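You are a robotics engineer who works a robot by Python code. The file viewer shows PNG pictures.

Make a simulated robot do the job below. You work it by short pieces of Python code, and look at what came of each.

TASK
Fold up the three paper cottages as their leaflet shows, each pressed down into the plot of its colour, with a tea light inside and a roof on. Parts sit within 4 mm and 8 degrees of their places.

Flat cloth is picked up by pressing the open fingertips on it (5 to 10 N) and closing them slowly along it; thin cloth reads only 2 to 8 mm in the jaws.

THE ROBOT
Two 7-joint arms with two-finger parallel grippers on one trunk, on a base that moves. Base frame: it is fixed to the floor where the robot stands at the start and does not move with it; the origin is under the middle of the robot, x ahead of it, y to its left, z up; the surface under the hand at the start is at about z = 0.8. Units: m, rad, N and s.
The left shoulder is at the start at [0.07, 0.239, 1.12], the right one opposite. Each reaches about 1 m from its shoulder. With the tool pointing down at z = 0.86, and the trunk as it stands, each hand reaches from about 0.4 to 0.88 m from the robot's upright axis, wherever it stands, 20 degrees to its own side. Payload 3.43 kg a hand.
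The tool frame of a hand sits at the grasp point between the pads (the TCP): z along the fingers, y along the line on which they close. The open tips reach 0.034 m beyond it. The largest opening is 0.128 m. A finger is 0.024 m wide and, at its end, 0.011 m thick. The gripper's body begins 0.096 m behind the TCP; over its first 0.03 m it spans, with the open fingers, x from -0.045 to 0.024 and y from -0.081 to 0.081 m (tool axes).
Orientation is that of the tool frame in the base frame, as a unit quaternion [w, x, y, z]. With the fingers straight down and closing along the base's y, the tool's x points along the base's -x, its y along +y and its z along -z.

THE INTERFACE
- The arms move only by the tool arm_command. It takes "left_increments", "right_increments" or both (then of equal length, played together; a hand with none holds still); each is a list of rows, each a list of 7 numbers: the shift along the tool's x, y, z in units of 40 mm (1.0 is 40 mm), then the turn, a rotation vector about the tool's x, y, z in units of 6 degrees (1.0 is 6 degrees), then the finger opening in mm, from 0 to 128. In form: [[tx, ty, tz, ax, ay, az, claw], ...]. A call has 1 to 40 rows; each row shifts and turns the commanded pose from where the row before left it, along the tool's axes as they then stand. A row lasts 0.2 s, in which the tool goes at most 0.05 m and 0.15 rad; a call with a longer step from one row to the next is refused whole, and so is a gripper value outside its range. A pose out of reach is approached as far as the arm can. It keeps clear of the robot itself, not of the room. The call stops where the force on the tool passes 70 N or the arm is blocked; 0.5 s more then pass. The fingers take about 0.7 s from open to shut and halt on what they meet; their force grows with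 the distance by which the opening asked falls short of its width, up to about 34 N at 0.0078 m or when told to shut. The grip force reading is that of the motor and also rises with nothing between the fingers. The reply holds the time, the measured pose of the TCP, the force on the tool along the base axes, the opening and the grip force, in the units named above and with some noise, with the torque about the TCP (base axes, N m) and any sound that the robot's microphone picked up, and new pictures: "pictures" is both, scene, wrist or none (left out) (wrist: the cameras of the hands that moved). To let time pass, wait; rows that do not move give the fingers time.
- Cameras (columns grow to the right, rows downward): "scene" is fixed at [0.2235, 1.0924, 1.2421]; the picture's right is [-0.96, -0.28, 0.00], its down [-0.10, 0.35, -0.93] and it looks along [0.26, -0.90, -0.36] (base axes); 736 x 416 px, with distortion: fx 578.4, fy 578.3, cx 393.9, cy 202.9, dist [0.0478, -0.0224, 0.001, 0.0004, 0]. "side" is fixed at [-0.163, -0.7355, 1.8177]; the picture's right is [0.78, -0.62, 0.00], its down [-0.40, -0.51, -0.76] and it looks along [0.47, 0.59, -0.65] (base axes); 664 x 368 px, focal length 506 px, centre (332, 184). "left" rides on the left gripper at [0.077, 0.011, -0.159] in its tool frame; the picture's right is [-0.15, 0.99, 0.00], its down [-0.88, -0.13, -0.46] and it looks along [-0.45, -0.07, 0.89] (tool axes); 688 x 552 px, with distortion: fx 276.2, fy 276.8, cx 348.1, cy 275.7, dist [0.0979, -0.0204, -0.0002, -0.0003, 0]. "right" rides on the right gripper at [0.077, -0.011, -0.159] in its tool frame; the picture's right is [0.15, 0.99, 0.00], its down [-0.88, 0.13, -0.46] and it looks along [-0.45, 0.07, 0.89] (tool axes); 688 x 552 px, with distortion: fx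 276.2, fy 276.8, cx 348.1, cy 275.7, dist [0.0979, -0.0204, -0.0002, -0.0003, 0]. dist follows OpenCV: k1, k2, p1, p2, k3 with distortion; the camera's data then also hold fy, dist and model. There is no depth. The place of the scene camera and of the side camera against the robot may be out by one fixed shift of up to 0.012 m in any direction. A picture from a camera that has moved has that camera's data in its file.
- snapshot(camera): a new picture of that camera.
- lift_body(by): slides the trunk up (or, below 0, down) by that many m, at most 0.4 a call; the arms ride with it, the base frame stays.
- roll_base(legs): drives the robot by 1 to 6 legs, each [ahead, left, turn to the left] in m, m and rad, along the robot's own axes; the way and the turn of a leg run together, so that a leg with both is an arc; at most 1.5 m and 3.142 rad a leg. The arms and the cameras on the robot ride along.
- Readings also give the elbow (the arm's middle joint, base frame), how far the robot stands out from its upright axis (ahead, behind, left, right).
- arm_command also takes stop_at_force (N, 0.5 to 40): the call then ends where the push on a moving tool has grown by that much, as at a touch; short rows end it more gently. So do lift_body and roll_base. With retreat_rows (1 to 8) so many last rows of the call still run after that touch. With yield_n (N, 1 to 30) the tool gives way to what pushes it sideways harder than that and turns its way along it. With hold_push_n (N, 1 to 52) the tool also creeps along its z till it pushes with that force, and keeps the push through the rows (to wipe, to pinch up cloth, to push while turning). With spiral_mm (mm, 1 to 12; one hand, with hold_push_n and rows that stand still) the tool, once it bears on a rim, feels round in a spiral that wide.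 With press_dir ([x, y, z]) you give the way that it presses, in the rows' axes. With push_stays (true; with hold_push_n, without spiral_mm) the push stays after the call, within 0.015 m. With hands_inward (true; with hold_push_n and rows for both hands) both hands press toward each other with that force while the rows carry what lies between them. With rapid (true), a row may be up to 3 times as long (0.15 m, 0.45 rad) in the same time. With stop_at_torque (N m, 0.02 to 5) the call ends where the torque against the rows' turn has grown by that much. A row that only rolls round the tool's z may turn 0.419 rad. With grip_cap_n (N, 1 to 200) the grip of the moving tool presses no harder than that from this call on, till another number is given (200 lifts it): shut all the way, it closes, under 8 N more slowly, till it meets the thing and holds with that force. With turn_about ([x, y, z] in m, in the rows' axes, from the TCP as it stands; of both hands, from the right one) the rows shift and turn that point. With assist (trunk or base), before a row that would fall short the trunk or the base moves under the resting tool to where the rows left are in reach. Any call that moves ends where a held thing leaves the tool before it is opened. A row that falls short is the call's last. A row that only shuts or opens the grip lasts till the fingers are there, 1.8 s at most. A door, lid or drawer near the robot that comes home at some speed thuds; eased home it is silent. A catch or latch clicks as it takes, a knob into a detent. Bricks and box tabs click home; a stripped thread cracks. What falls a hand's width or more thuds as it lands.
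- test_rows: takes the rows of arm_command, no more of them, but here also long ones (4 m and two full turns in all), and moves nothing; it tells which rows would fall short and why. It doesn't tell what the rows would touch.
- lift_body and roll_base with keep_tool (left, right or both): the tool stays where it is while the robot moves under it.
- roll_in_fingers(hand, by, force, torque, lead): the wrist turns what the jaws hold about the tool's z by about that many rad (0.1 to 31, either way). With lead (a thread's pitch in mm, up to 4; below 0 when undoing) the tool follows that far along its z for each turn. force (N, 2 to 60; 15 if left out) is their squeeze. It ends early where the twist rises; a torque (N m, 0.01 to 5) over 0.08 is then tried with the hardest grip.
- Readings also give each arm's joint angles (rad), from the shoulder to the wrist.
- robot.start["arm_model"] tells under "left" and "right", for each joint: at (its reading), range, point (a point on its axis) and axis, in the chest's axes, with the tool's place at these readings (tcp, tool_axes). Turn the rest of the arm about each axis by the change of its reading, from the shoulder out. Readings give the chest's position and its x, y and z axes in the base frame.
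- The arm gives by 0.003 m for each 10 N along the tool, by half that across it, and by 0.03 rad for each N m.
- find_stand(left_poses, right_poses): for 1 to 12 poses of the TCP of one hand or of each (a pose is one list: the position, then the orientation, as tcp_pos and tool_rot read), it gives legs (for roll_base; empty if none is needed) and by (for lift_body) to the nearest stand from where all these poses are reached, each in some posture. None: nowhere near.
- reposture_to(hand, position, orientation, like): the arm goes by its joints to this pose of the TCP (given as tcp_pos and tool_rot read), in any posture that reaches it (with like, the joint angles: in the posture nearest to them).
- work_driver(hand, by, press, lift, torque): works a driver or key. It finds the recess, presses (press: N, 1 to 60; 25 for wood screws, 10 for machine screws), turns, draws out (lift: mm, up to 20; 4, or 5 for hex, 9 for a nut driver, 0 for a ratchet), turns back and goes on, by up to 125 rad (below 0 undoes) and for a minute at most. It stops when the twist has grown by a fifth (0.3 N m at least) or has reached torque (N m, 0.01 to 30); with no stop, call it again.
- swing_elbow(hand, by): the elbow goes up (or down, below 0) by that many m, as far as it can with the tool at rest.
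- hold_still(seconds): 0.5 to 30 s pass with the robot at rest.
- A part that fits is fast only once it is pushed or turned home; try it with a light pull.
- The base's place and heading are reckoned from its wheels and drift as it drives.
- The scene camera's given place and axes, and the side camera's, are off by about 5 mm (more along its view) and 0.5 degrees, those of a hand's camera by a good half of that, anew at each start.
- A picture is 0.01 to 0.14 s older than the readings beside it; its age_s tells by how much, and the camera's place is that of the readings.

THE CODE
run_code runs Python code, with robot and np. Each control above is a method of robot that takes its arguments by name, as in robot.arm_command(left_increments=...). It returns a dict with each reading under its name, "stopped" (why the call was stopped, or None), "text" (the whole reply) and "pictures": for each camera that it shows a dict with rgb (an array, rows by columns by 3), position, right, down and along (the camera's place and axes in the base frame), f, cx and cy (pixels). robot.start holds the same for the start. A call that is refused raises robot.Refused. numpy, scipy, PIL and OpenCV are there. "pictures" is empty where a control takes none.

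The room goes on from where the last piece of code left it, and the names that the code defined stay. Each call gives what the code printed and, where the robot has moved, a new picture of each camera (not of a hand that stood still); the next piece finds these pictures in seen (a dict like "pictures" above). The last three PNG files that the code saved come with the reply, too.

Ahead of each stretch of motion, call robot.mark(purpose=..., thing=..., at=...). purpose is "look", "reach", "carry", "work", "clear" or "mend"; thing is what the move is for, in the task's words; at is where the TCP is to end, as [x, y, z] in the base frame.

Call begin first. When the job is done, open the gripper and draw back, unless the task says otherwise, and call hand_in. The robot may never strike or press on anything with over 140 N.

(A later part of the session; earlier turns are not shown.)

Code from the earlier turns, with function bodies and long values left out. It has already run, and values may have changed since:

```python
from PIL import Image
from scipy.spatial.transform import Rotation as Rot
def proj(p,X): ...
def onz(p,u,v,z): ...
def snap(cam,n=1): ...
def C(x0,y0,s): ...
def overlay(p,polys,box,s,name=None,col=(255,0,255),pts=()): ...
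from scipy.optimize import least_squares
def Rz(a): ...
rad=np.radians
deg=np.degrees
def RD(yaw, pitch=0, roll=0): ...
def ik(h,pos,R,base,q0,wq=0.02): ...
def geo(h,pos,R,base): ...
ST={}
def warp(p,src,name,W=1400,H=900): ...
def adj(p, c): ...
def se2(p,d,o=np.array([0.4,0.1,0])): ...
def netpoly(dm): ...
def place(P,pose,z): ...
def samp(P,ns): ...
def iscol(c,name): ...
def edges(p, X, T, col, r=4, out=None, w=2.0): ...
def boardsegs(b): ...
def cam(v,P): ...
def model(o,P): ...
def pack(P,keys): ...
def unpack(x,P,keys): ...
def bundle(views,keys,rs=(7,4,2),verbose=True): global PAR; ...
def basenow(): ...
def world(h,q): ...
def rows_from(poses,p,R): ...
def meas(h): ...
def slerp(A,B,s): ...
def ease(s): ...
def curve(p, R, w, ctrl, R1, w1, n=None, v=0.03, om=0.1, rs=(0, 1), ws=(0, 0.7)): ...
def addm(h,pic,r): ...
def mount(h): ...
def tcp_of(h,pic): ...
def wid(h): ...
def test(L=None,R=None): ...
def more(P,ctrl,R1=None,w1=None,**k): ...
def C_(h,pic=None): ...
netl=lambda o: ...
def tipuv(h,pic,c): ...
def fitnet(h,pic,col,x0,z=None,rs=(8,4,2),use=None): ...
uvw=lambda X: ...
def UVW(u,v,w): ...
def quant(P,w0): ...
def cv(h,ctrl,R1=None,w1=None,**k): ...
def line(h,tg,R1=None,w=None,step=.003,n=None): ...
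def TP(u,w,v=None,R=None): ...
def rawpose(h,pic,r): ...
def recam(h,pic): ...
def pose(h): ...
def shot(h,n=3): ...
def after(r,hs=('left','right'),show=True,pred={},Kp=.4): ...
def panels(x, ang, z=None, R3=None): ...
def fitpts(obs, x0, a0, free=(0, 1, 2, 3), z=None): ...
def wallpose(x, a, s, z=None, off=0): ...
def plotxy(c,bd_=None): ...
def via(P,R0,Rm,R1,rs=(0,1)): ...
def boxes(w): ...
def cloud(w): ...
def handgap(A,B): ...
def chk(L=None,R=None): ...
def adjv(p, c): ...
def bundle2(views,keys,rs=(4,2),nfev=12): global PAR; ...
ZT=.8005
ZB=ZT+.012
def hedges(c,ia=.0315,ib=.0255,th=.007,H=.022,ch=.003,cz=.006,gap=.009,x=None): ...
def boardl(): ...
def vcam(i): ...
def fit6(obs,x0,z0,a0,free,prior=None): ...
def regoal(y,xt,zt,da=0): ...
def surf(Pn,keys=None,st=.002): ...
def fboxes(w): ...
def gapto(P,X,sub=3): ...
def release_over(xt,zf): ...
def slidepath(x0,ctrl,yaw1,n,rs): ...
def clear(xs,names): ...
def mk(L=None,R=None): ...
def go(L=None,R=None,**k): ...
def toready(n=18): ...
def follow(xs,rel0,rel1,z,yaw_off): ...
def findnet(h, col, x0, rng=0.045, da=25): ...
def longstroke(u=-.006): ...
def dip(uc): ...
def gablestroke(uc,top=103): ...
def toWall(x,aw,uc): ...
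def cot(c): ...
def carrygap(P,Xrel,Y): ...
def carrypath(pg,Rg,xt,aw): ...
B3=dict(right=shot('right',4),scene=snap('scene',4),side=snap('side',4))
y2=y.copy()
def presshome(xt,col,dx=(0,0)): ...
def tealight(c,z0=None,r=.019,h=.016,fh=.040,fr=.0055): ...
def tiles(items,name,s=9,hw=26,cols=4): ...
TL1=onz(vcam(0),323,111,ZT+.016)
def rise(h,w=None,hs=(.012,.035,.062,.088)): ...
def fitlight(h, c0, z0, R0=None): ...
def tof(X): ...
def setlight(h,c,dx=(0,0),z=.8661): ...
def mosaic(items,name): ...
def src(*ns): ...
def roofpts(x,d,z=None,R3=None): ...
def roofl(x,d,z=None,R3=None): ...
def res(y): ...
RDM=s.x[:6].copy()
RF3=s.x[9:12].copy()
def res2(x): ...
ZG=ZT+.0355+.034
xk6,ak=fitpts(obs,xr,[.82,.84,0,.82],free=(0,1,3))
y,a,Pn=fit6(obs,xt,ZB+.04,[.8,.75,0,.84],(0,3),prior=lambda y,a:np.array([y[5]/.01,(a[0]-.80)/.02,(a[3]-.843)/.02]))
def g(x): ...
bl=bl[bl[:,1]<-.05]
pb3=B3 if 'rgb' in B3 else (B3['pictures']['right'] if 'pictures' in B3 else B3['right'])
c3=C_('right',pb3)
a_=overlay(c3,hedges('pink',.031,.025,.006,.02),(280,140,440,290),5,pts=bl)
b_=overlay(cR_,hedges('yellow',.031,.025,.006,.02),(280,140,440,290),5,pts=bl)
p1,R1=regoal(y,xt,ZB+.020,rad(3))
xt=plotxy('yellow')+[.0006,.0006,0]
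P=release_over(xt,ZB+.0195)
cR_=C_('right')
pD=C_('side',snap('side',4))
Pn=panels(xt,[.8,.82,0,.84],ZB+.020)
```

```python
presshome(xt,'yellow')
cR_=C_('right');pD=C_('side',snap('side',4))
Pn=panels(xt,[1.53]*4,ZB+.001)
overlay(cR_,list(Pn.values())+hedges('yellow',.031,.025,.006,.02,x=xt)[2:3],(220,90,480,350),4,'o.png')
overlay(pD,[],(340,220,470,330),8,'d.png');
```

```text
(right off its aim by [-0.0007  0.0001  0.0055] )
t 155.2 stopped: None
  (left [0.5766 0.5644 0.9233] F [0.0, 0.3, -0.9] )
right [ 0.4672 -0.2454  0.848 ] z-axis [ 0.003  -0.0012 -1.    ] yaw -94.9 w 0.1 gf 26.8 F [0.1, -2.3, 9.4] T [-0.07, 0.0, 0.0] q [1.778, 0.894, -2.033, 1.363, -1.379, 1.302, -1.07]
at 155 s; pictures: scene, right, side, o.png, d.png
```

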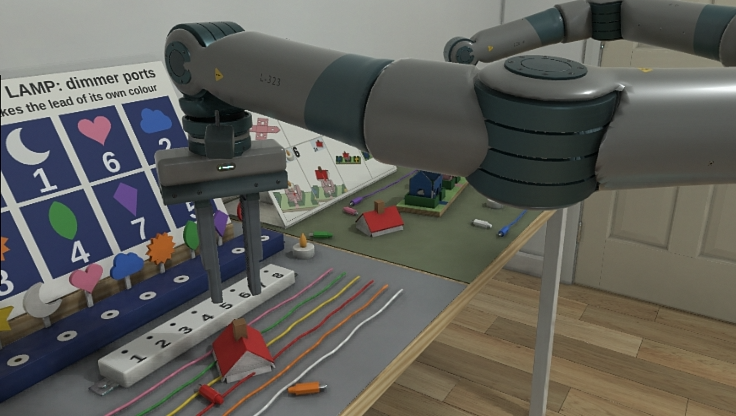

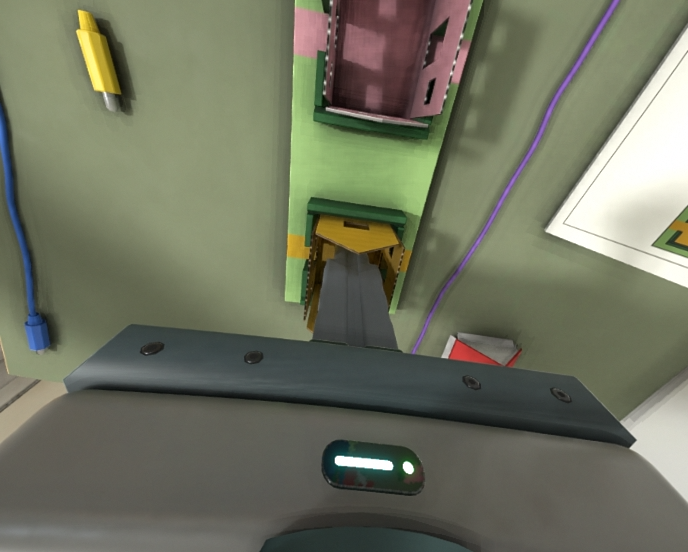

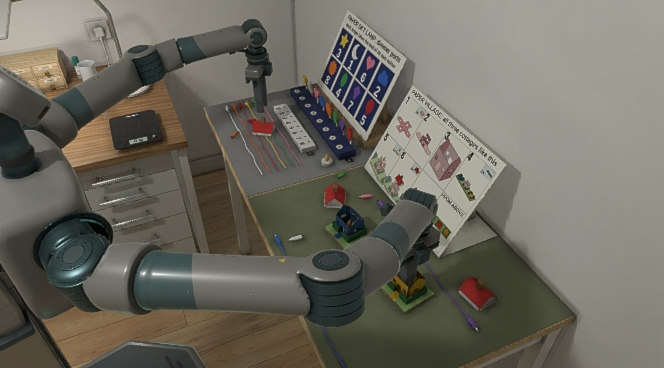

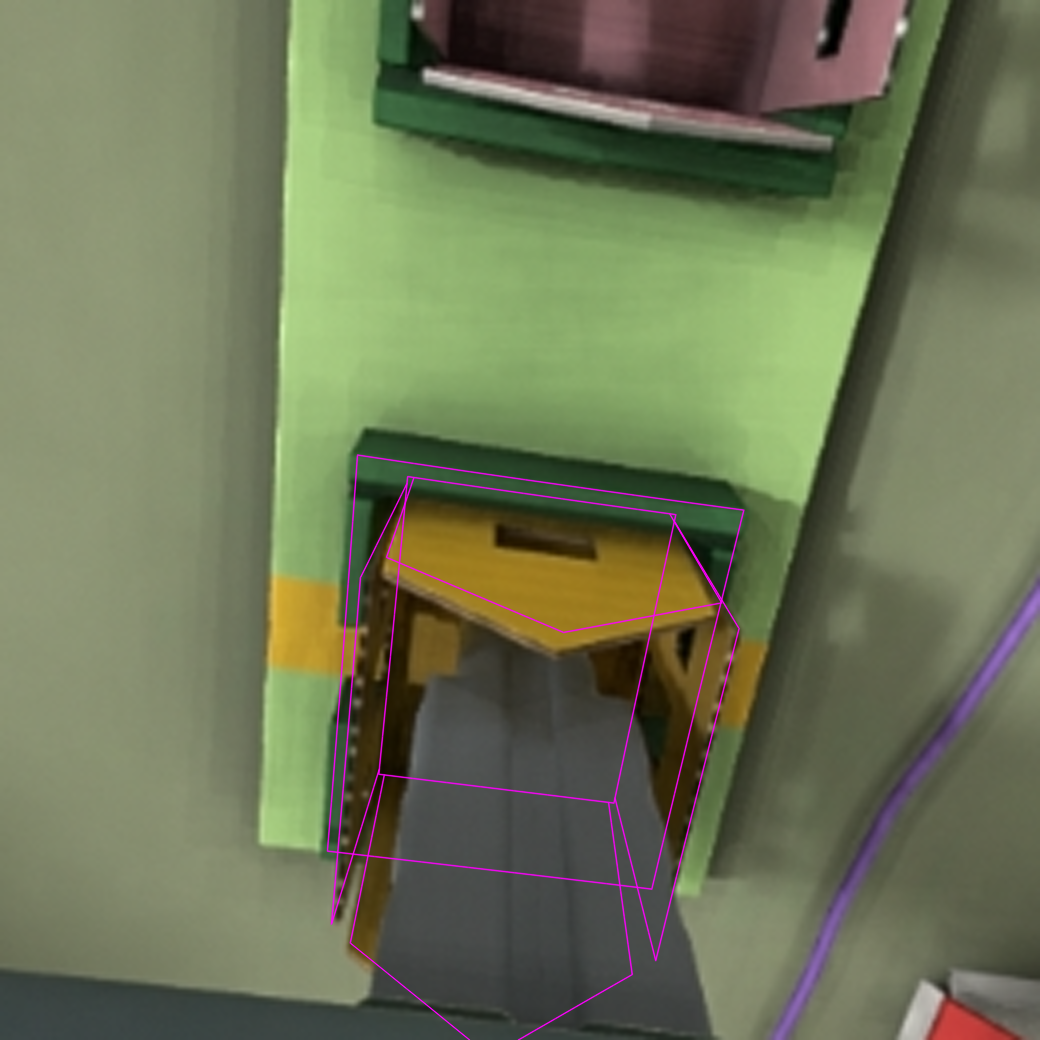

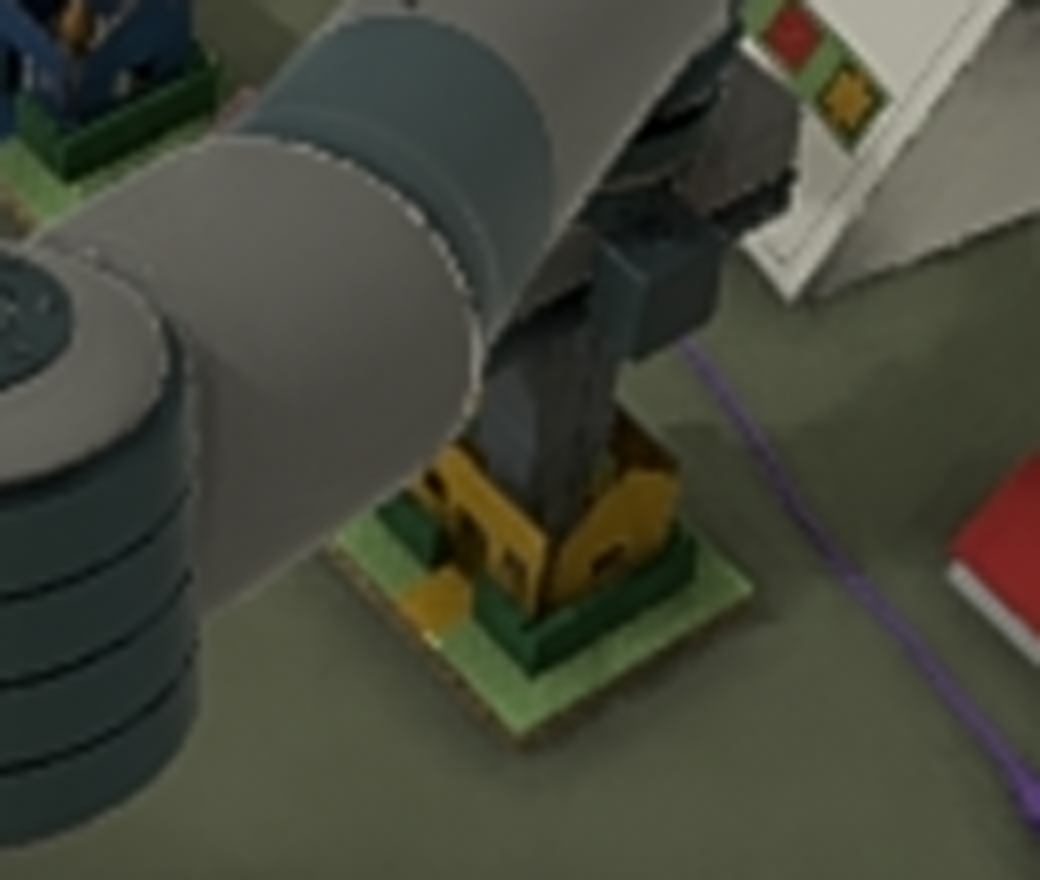

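```python
RV=RD(-94.5);hv=np.r_[TL1[:2],.888]
P=rise('right')
P=more(P,[P[-1][0]+[-.01,0,.035],hv+[0,-.03,.08],hv],RV,28,n=11,ws=(.15,.8))
print(gapto(P,cot('yellow')),gapto(P,cot('pink')))
chk(None,P)
robot.mark(purpose='reach',thing='tea light',at=np.r_[TL1[:2],.853].tolist())
r=go(R=P)
cR_=C_('right');c1=fitlight('right',TL1,ZT);print(c1,TL1)
overlay(cR_,tealight(c1),(280,160,420,300),6,'o.png')
pD=C_('side',snap('side',4));overlay(pD,[],(320,190,470,330),6,'d.png');
```

```text
[7.4, 12.4, 14.7, 20.3, 26.7, 29.9, 35.5, 45.1, 59.2, 78.6, 99.2, 119.8, 138.5, 153.3, 162.5] [74.3, 74.4, 74.4, 74.4, 74.6, 66.2, 57.3, 54.2, 55.9, 62.7, 66.7, 70.7, 74.7, 79.8, 84.4]
n 15 hand gap mm [640, 640, 640, 640, 636, 623, 605, 584, 561, 538, 517, 497, 482, 472, 467]
right max step 0.031 turn 0.001 lowest 0.025
test: every row is in reach
t 158.7 stopped: None
  (left [0.5768 0.5643 0.9232] F [0.9, 0.1, 0.0] )
right [ 0.3488 -0.0502  0.8885] z-axis [-0.0008 -0.0001 -1.    ] yaw -94.4 w 27.7 gf 0.1 F [0.2, 0.0, -0.6] T [-0.05, -0.02, 0.01] q [1.904, 0.817, -2.018, 1.974, -1.436, 1.302, -0.405]
[ 0.3482 -0.05  ] [ 0.349  -0.0499  0.8165]
at 159 s; pictures: scene, right, side, o.png, d.png
```

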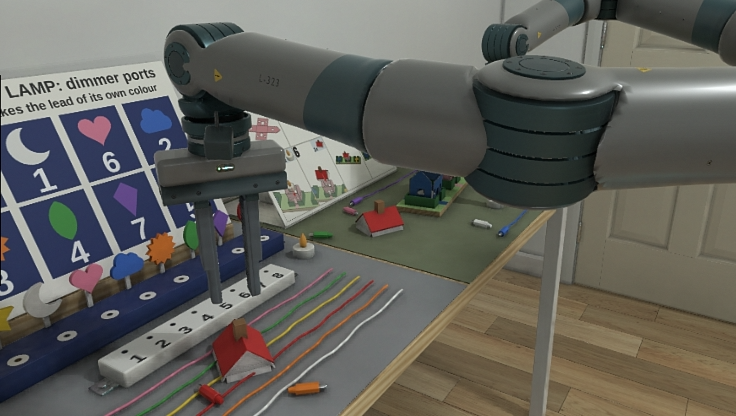

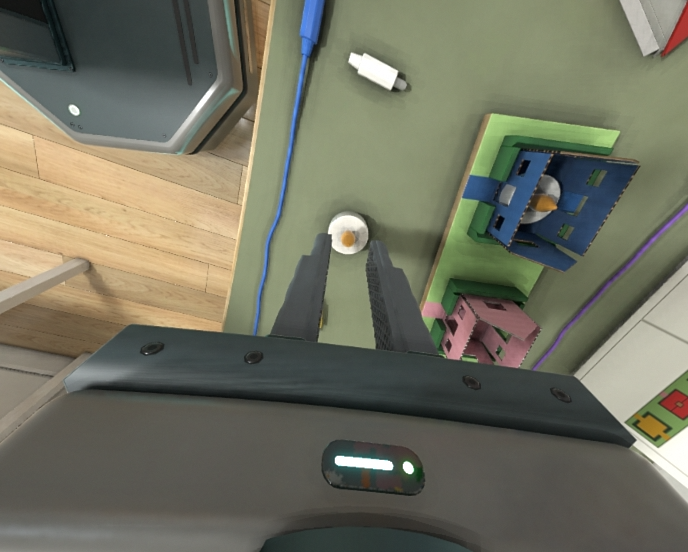

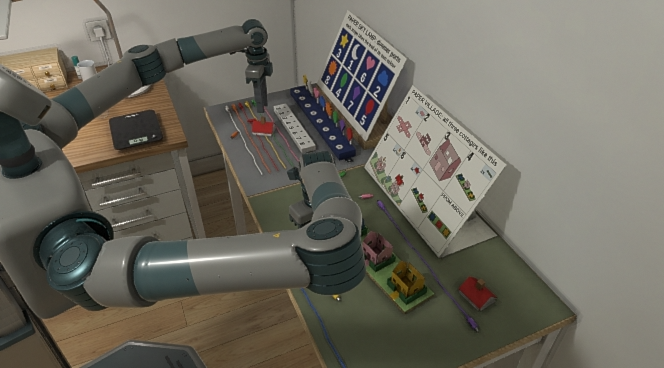

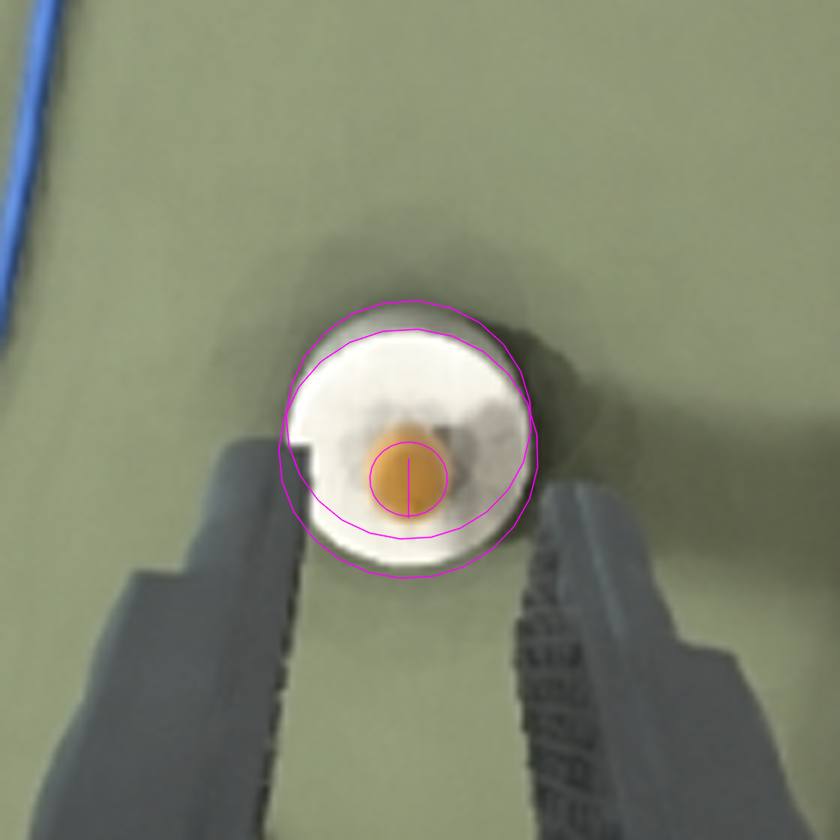

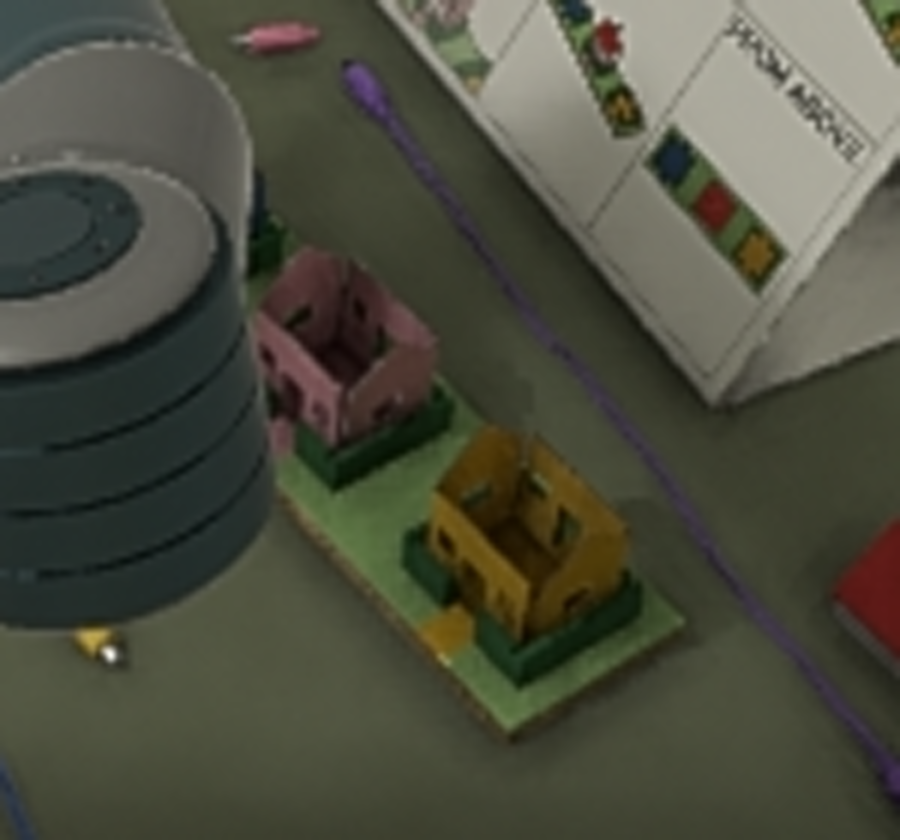

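```python
pg=np.r_[c1+[.0002,0],.853]
P=cv('right',[pg],RV,20,n=4,ws=(.3,1))+[(pg,RV,0)]
robot.mark(purpose='reach',thing='tea light',at=pg.tolist())
r=go(R=P,grip_cap_n=15)
c2=fitlight('right',c1,ZT);print(c2,c2-pose('right')[0][:2])
overlay(C_('right'),tealight(c1),(280,160,420,300),6,'o.png');
```

```text
t 160.9 stopped: None
  (left [0.5768 0.5643 0.923 ] F [0.2, 0.0, 0.7] )
right [ 0.3479 -0.0499  0.8531] z-axis [-0.0027  0.0007 -1.    ] yaw -94.4 w 10.9 gf 15.4 F [0.9, -0.7, 0.1] T [0.0, 0.02, -0.01] q [1.843, 0.808, -2.046, 1.97, -1.497, 1.246, -0.389]
[ 0.3483 -0.0506] [ 0.0004 -0.0007]
at 161 s; pictures: scene, right, side, o.png
```

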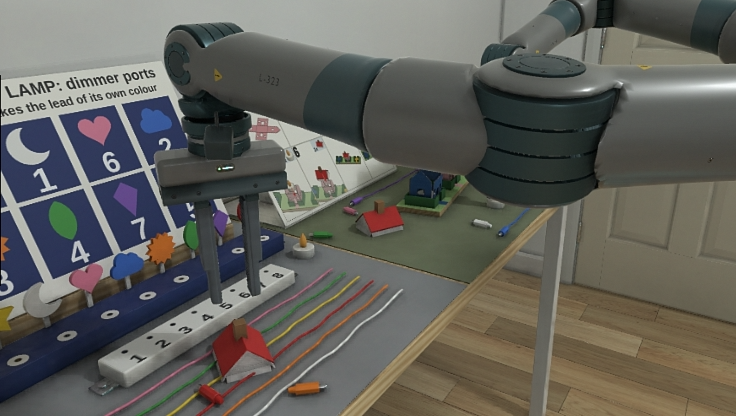

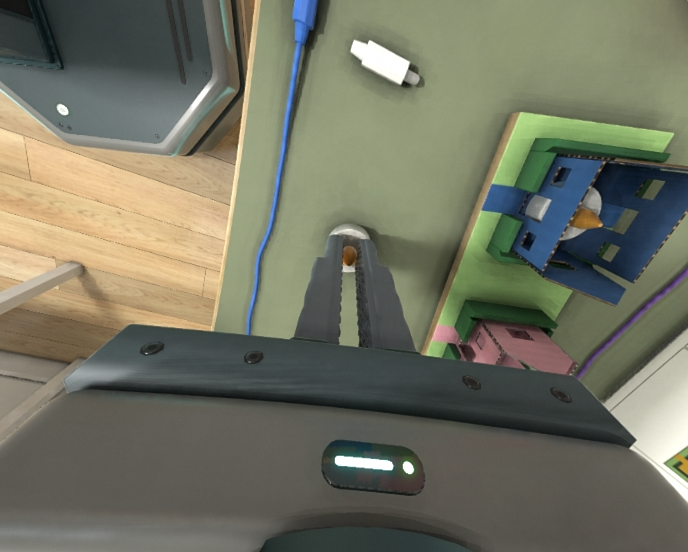

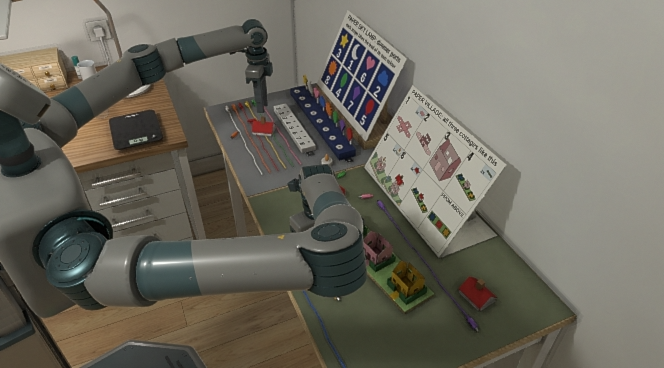

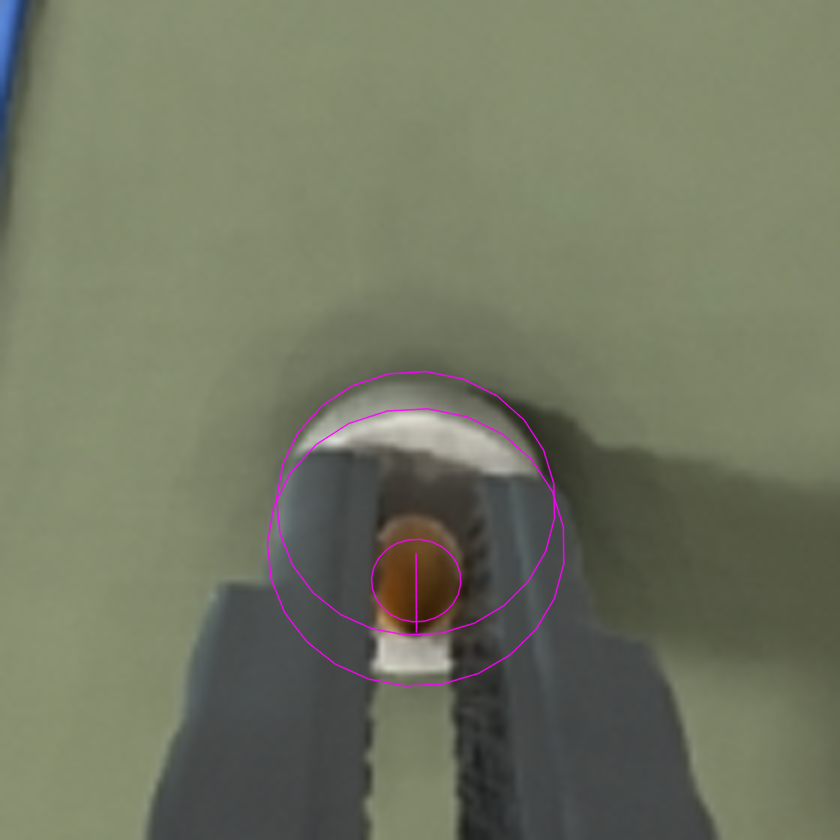

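```python
p,R=pose('right');t_=np.linspace(0,2*np.pi,24)
Xl=np.concatenate([np.c_[.019*np.cos(t_)*k,.019*np.sin(t_)*k,np.full(24,z)] for z in(.0525,.037) for k in(1,.5)])
hv=np.r_[plotxy('yellow')[:2],.922]
P=curve(p,R,0,[p+[0,0,.09],(p+hv)/2+[-.04,-.03,.10],hv+[-.005,0,.08],hv],RV,0,n=14)
print(carrygap(P,Xl,cot('pink')),carrygap(P,Xl,cot('yellow')));chk(None,P)
robot.mark(purpose='carry',thing='tea light',at=np.r_[hv[:2],.8661].tolist())
r=go(R=P)
cR_=C_('right')
overlay(cR_,list(panels(plotxy('yellow'),[1.53]*4,ZB+.001).values())+hedges('yellow',.031,.025,.006,.02)[3:],(270,140,430,300),6,'o.png');
```

```text
[96, 93, 88, 80, 73, 68, 64, 62, 61, 61, 63, 65, 67, 68] [171, 167, 158, 143, 124, 104, 85, 68, 52, 37, 26, 14, 13, 8]
n 14 hand gap mm [468, 472, 480, 493, 511, 532, 554, 576, 597, 615, 629, 637, 640, 641]
right max step 0.030 turn 0.000 lowest 0.030
test: every row is in reach
t 164.2 stopped: None
  (left [0.5769 0.5642 0.923 ] F [0.5, -0.5, 0.4] )
right [ 0.4676 -0.2464  0.9222] z-axis [-0.0001  0.001  -1.    ] yaw -94.6 w 10.9 gf 15.0 F [-0.2, 0.3, 0.0] T [0.01, -0.02, 0.01] q [1.876, 0.906, -1.976, 1.365, -1.354, 1.449, -1.079]
at 164 s; pictures: scene, right, side, o.png
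```

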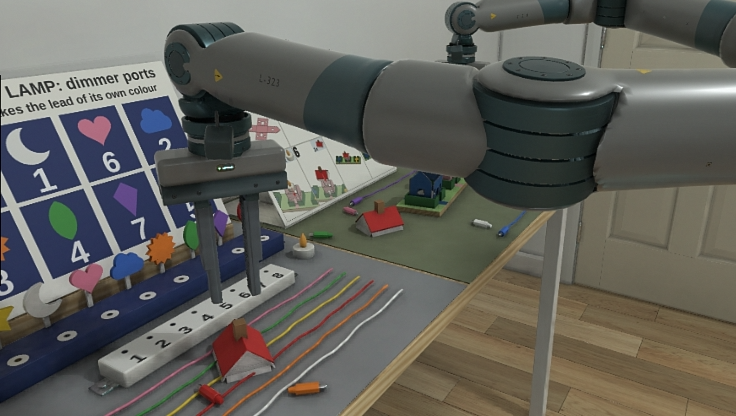

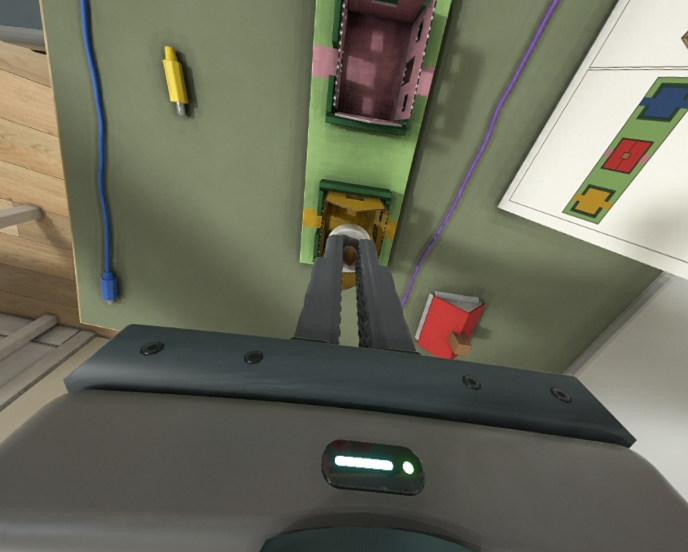

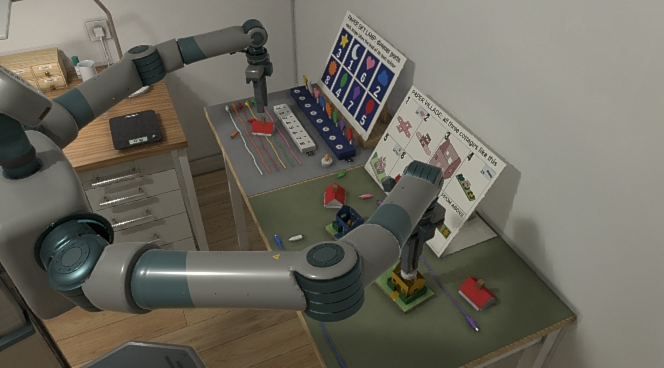

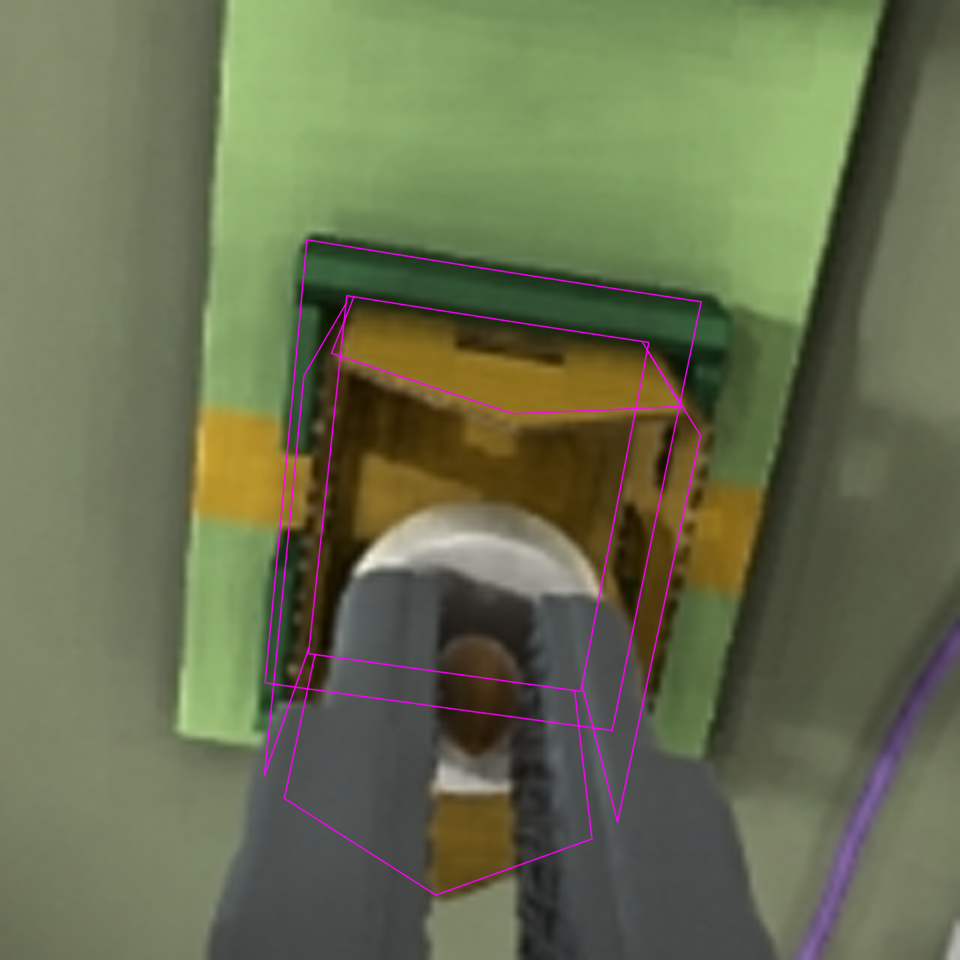

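```python
r=setlight('right','yellow',(.0005,.0008))
cR_=C_('right')
overlay(cR_,hedges('yellow',.031,.025,.006,.02)[3:],(270,160,430,320),6,'o.png');
print([l for l in r['text'].split('\n') if 'stands' in l])
b2=(-0.04,0.15,0.,basenow()[3])
for h,pp_,yw in (('left',(0.4863,-0.0068,.924),-94.5),('left',(0.4863,-0.0068,.98),-94.5),('left',(0.631,0.276,.853),-94.5),('left',(0.4768,-0.1264,.866),-94.5),('left',(0.4768,-0.1264,.98),-94.5),('left',(0.5428,0.1258,.87),-130.4),('right',(0.5975,-0.363,.87),-96),('right',(0.467,-0.246,.924),-94.5),('right',(0.467,-0.246,.98),-94.5)):
    q,inf=ik(h,pp_,RD(yw),b2,np.array(ST[h+'_joint angles']));print(h,pp_,'geo %.2f'%geo(h,pp_,RD(yw),b2),np.round(q,2),{k:np.round(v,3) for k,v in inf.items()})
```

```text
t 165.9 stopped: None
  (left [0.5769 0.5641 0.923 ] F [0.2, 0.6, 0.1] )
right [ 0.4677 -0.2451  0.8665] z-axis [ 0.0001  0.0017 -1.    ] yaw -94.7 w 10.9 gf 15.4 F [0.5, -0.9, 1.1] T [0.0, -0.01, 0.01] q [1.819, 0.899, -2.028, 1.368, -1.363, 1.344, -1.075]
['stands out: [0.85, 0.299, 0.506, 0.637]']
left (0.4863, -0.0068, 0.924) geo 0.81 [ 1.58 -0.06 -1.47  1.51  1.58 -1.67 -0.07] {'err': np.float64(0.0), 'ang': np.float64(0.0), 'jm': np.float64(0.338), 'cl': np.float64(0.164), 'el': array([0.456, 0.328, 1.127])}
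left (0.4863, -0.0068, 0.98) geo 0.80 [ 1.73 -0.06 -1.51  1.49  1.73 -1.64 -0.09] {'err': np.float64(0.0), 'ang': np.float64(0.0), 'jm': np.float64(0.339), 'cl': np.float64(0.161), 'el': array([0.45 , 0.328, 1.189])}
left (0.631, 0.276, 0.853) geo 2.50 [ 1.46  0.45 -1.47  1.48  1.47 -1.61 -0.63] {'err': np.float64(0.0), 'ang': np.float64(0.0), 'jm': np.float64(0.392), 'cl': np.float64(0.222), 'el': array([0.428, 0.546, 1.077])}
left (0.4768, -0.1264, 0.866) geo -0.62 [ 1.54 -0.36 -1.57  1.14  1.54 -1.57 -0.15] {'err': np.float64(0.0), 'ang': np.float64(0.001), 'jm': np.float64(0.044), 'cl': np.float64(0.132), 'el': array([0.42 , 0.207, 1.104])}
left (0.4768, -0.1264, 0.98) geo -0.65 [ 1.79 -0.36 -1.57  1.1   1.79 -1.59 -0.18] {'err': np.float64(0.0), 'ang': np.float64(0.001), 'jm': np.float64(0.039), 'cl': np.float64(0.126), 'el': array([0.41 , 0.205, 1.201])}
left (0.5428, 0.1258, 0.87) geo 2.15 [ 1.49  0.22 -1.49  1.63  1.5  -1.64 -0.87] {'err': np.float64(0.0), 'ang': np.float64(0.0), 'jm': np.float64(0.367), 'cl': np.float64(0.197), 'el': array([0.454, 0.451, 1.085])}
right (0.5975, -0.363, 0.87) geo 2.42 [ 1.84  1.02 -2.05  1.4  -1.39  1.36 -1.13] {'err': np.float64(0.0), 'ang': np.float64(0.0), 'jm': np.float64(0.519), 'cl': np.float64(0.282), 'el': array([ 0.275, -0.441,  1.17 ])}
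right (0.467, -0.246, 0.924) geo 2.00 [ 2.01  1.16 -2.01  2.03 -1.43  1.47 -0.66] {'err': np.float64(0.0), 'ang': np.float64(0.0), 'jm': np.float64(0.482), 'cl': np.float64(0.293), 'el': array([ 0.217, -0.472,  1.189])}
right (0.467, -0.246, 0.98) geo 1.76 [ 2.1   1.14 -1.97  2.   -1.34  1.57 -0.68] {'err': np.float64(0.0), 'ang': np.float64(0.0), 'jm': np.float64(0.439), 'cl': np.float64(0.292), 'el': array([ 0.213, -0.469,  1.209])}
at 166 s; pictures: scene, right, side, o.png
```

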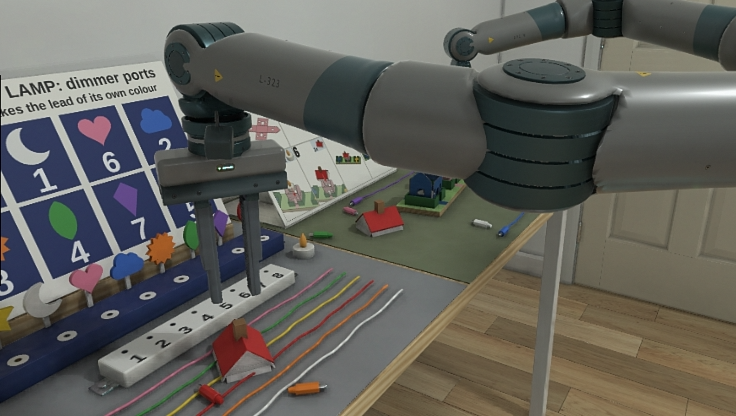

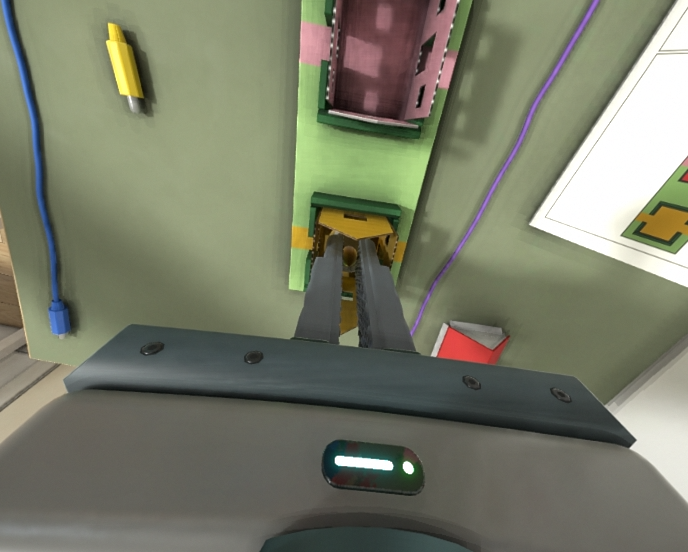

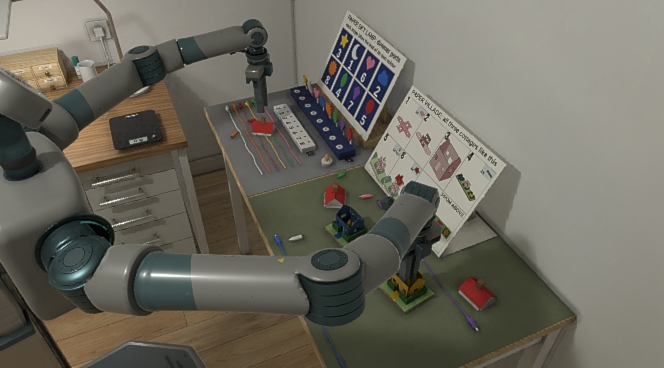

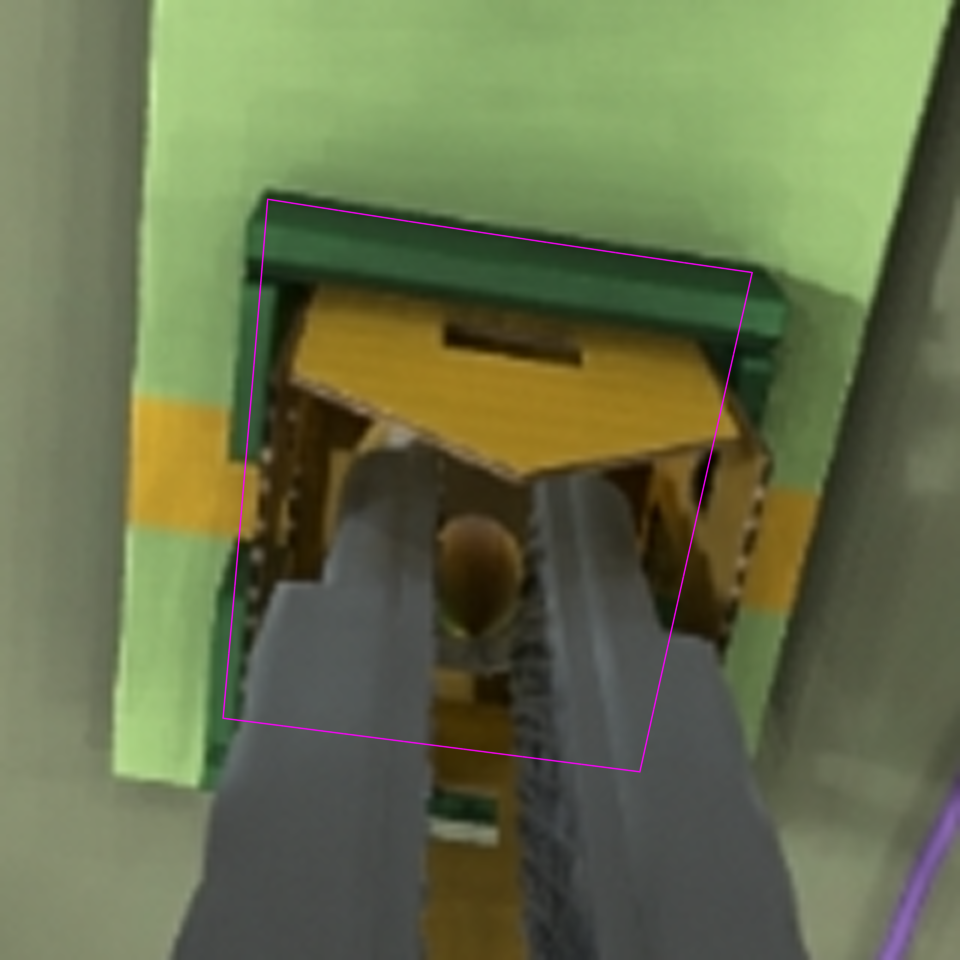

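```python
LP=[((0.4863,-0.0068,.924),-94.5),((0.631,0.276,.853),-94.5),((0.4768,-0.1264,.866),-94.5),((0.4768,-0.1264,.98),-94.5),((0.5428,0.1258,.87),-130.4)]
RP=[((0.5975,-0.363,.87),-96),((0.467,-0.246,.924),-94.5)]
out=[]
for bx in(-.12,-.09,-.06,-.03):
    for by in(.0,.03,.06,.09,.12):
        for bh in(0,-.12):
            b=(bx,by,bh,basenow()[3])
            mL=[geo('left',a,RD(w),b) for a,w in LP];mR=[geo('right',a,RD(w),b) for a,w in RP]
            out.append((min(mL+mR),b[:3],np.round(mL,1),np.round(mR,1)))
out.sort(key=lambda t:-t[0])
for o in out[:14]:print(o)
```

```text
(np.float64(1.6647912518196177), (-0.03, 0.0, -0.12), array([2. , 2.4, 1.9, 1.7, 2.2]), array([2.4, 2. ]))
(np.float64(1.636877967042646), (-0.06, 0.0, -0.12), array([2. , 2.5, 1.9, 1.6, 2.2]), array([2.4, 2. ]))
(np.float64(1.607416318241964), (-0.09, 0.0, -0.12), array([1.9, 2.5, 1.8, 1.6, 2.3]), array([2., 2.]))
(np.float64(1.5325726595007716), (-0.03, 0.03, -0.12), array([2. , 2.4, 1.5, 1.5, 2.2]), array([2.4, 2. ]))
(np.float64(1.5260978291634169), (-0.06, 0.03, -0.12), array([2. , 2.5, 1.5, 1.5, 2.2]), array([2.4, 2. ]))
(np.float64(1.4883376022197494), (-0.09, 0.03, -0.12), array([1.9, 2.5, 1.5, 1.5, 2.3]), array([1.8, 2. ]))
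(np.float64(1.3642104313533854), (-0.12, 0.0, -0.12), array([1.9, 2. , 1.8, 1.6, 2.3]), array([1.4, 1.9]))
(np.float64(1.2490777119125385), (-0.12, 0.03, -0.12), array([1.9, 2. , 1.5, 1.4, 2.3]), array([1.2, 1.9]))
(np.float64(1.1809508972307288), (-0.03, 0.06, -0.12), array([2. , 2.4, 1.2, 1.2, 2.2]), array([2.4, 2. ]))
(np.float64(1.1750282789456474), (-0.03, 0.0, 0), array([2. , 2.5, 1.2, 1.2, 2.2]), array([2.3, 2. ]))
(np.float64(1.1699500731886572), (-0.06, 0.06, -0.12), array([1.9, 2.5, 1.2, 1.2, 2.3]), array([2.3, 2. ]))
(np.float64(1.1407875595064831), (-0.06, 0.0, 0), array([1.9, 2.5, 1.2, 1.1, 2.3]), array([2.4, 2. ]))
(np.float64(1.1265487778257832), (-0.09, 0.06, -0.12), array([1.9, 2.5, 1.2, 1.1, 2.3]), array([1.7, 2. ]))
(np.float64(1.0743233694663186), (-0.09, 0.0, 0), array([1.9, 2. , 1.1, 1.1, 2.3]), array([2.4, 2. ]))
at 166 s; pictures: none, as the robot has not moved
```

```python
p,R=pose('right')
robot.mark(purpose='clear',thing='tea light',at=(p+[0,0,.09]).tolist())
r=go(R=[(p,R,19)],grip_cap_n=200)
P=rise('right',19,(.008,.026,.05,.072,.088));P[-1]=(P[-1][0],R,30)
r=go(R=P)
cR_=C_('right');c2=fitlight('right',plotxy('yellow'),ZB+.001);print(c2-plotxy('yellow')[:2])
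a_=overlay(cR_,hedges('yellow',.031,.025,.006,.02)[3:]+tealight(c2,ZB+.001)[1:],(290,150,420,280),6)
def roofedges(x,z,R3=None,n=14):
    P=roofpts(x,RDM,z,R3);r,e=P['r'],P['e']
    segs=[(r[0],e[0]),(e[0],e[1]),(e[1],r[1]),(r[1],e[2]),(e[2],e[3]),(e[3],r[0])]
    t=np.linspace(.08,.92,n)[:,None]
    return np.concatenate([a+(b-a)*t for a,b in segs]),np.concatenate([np.tile((b-a)/np.linalg.norm(b-a),(n,1)) for a,b in segs])
def fitroof(p,x0,z0=None,full=False,rs=(5,3,2)):
    y=np.r_[x0[:3],ZT if z0 is None else z0,0,0];k=6 if full is True else (4 if full=='z' else 3)
    def mod(v):
        w=np.r_[v,y[k:]];return roofedges(w[:3],w[3],Rz(w[2])@Rot.from_rotvec([w[4],w[5],0]).as_matrix())
    v=y[:k].copy()
    for r_ in rs:
        X,T=mod(v);idx,uv,n=edges(p,X,T,'red',r_)
        s=least_squares(lambda v:((proj(p,mod(v)[0][idx])-uv)*n).sum(1),v,loss='cauchy',f_scale=.5,x_scale=.001);v=s.x
    y[:k]=v
    print('roof',y[:2],'yaw %.1f z %.4f roll %.1f pitch %.1f'%(deg(y[2]),y[3],deg(y[4]),deg(y[5])),'n',len(idx),np.bincount(idx//14,minlength=6),'med %.2f'%np.median(np.abs(s.fun)));return y
shot('left',4);cL=C_('left')
y=fitroof(cL,RF3);yz=fitroof(cL,RF3,full='z');y6=fitroof(cL,RF3,full=True)
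b_=overlay(cL,roofl(y,RDM),(285,150,415,280),6)
Image.fromarray(np.hstack([a_,b_])).save('o.png');print(RF3,pose('left')[0])
```

```text
t 166.5 stopped: None
  (left [0.5769 0.564  0.9229] F [-0.9, 0.5, 0.2] )
right [ 0.4677 -0.2453  0.866 ] z-axis [-0.0007  0.0027 -1.    ] yaw -94.7 w 18.8 gf 0.1 F [0.7, -0.6, -0.4] T [0.01, 0.01, 0.0] q [1.815, 0.899, -2.028, 1.367, -1.363, 1.342, -1.077]
t 168.2 stopped: None
  (left [0.577  0.5639 0.9229] F [0.6, 0.3, 0.8] )
right [ 0.4674 -0.2456  0.9541] z-axis [ 0.0006  0.0023 -1.    ] yaw -94.7 w 29.9 gf 0.1 F [0.1, 0.5, 0.9] T [-0.03, 0.01, 0.02] q [1.93, 0.899, -1.976, 1.353, -1.328, 1.499, -1.086]
[ 0.0005 -0.0101]
roof [0.5759 0.565 ] yaw 132.3 z 0.8005 roll 0.0 pitch 0.0 n 76 [14 14 14  9 11 14] med 0.34
roof [0.5757 0.5656] yaw 132.3 z 0.8030 roll 0.0 pitch 0.0 n 76 [14 14 14  9 11 14] med 0.18
roof [0.5755 0.5659] yaw 132.3 z 0.8037 roll 0.2 pitch -0.5 n 76 [14 14 14  9 11 14] med 0.17
[0.5755 0.5651 2.3125] [0.577  0.5639 0.9229]
at 168 s; pictures: scene, right, side, o.png
```

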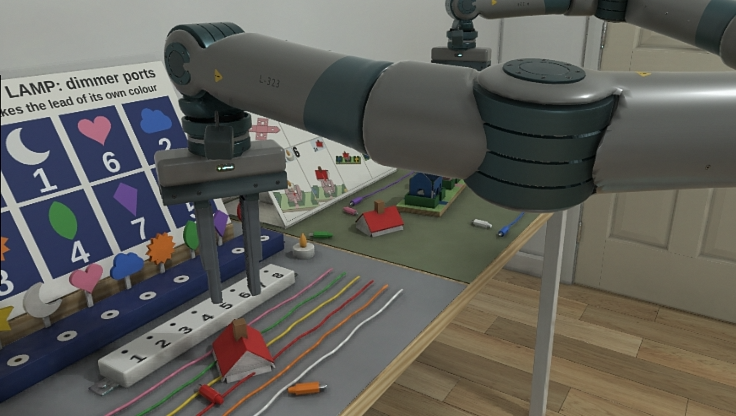

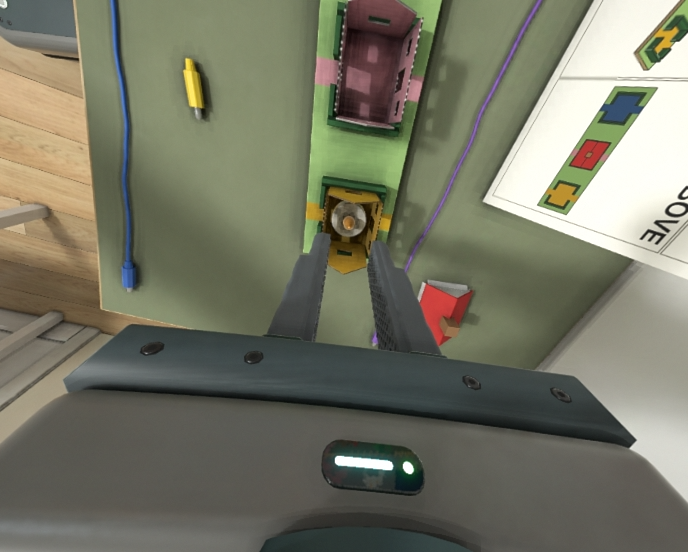

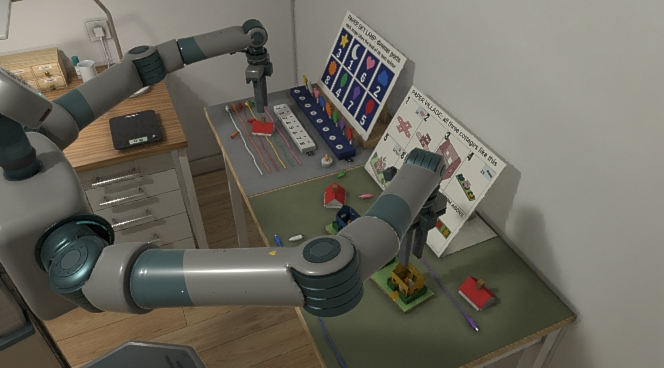

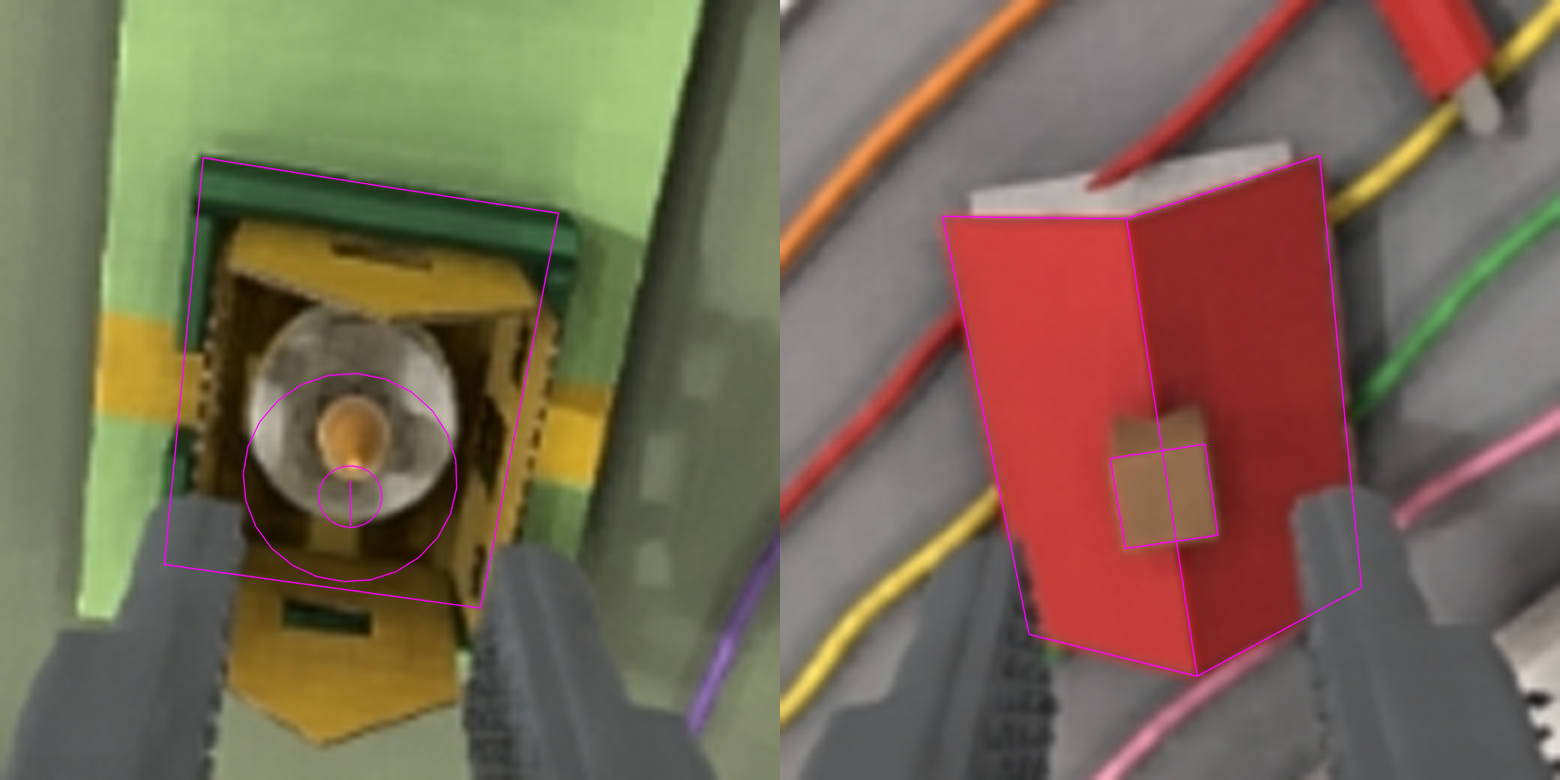

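```python
print(onz(cR_,*C(290,150,6)(353,436),ZB+.026)[:2]-plotxy('yellow')[:2])
RF3=y[:3].copy();pg=np.r_[RF3[:2]+[0,.0003],ZG];Rg=RD(deg(RF3[2])-180)
P=cv('left',[pg],Rg,22,n=5,ws=(.4,1))+[(pg,Rg,0)]
robot.mark(purpose='reach',thing='roof',at=pg.tolist())
r=go(L=P,grip_cap_n=20)
cL=C_('left');y=fitroof(cL,RF3);p,R=pose('left');print('in hand',(np.r_[y[:2],ZT]-p)@R)
a_=overlay(cL,roofl(y,RDM),(275,150,425,300),6)
b_=overlay(C_('scene',snap('scene',3)),[],(195,280,295,400),7.5)
Image.fromarray(np.hstack([a_,b_])).save('o.png')
```

```text
[0.0003 0.0005]
t 170.5 stopped: None
left [0.5762 0.5653 0.8698] z-axis [-0.0007  0.001  -1.    ] yaw -47.6 w 13.0 gf 19.4 F [0.5, -0.4, 0.0] T [-0.02, 0.05, 0.0] q [1.499, 0.55, -1.415, 0.888, 1.447, -1.621, -0.501]
  (right [ 0.4672 -0.2457  0.9541] F [-0.7, -0.4, 0.0] )
roof [0.577  0.5658] yaw 132.8 z 0.8005 roll 0.0 pitch 0.0 n 56 [14  9  7  1 11 14] med 0.13
in hand [-0.0003  0.0009  0.0693]
at 171 s; pictures: scene, left, side, o.png
```

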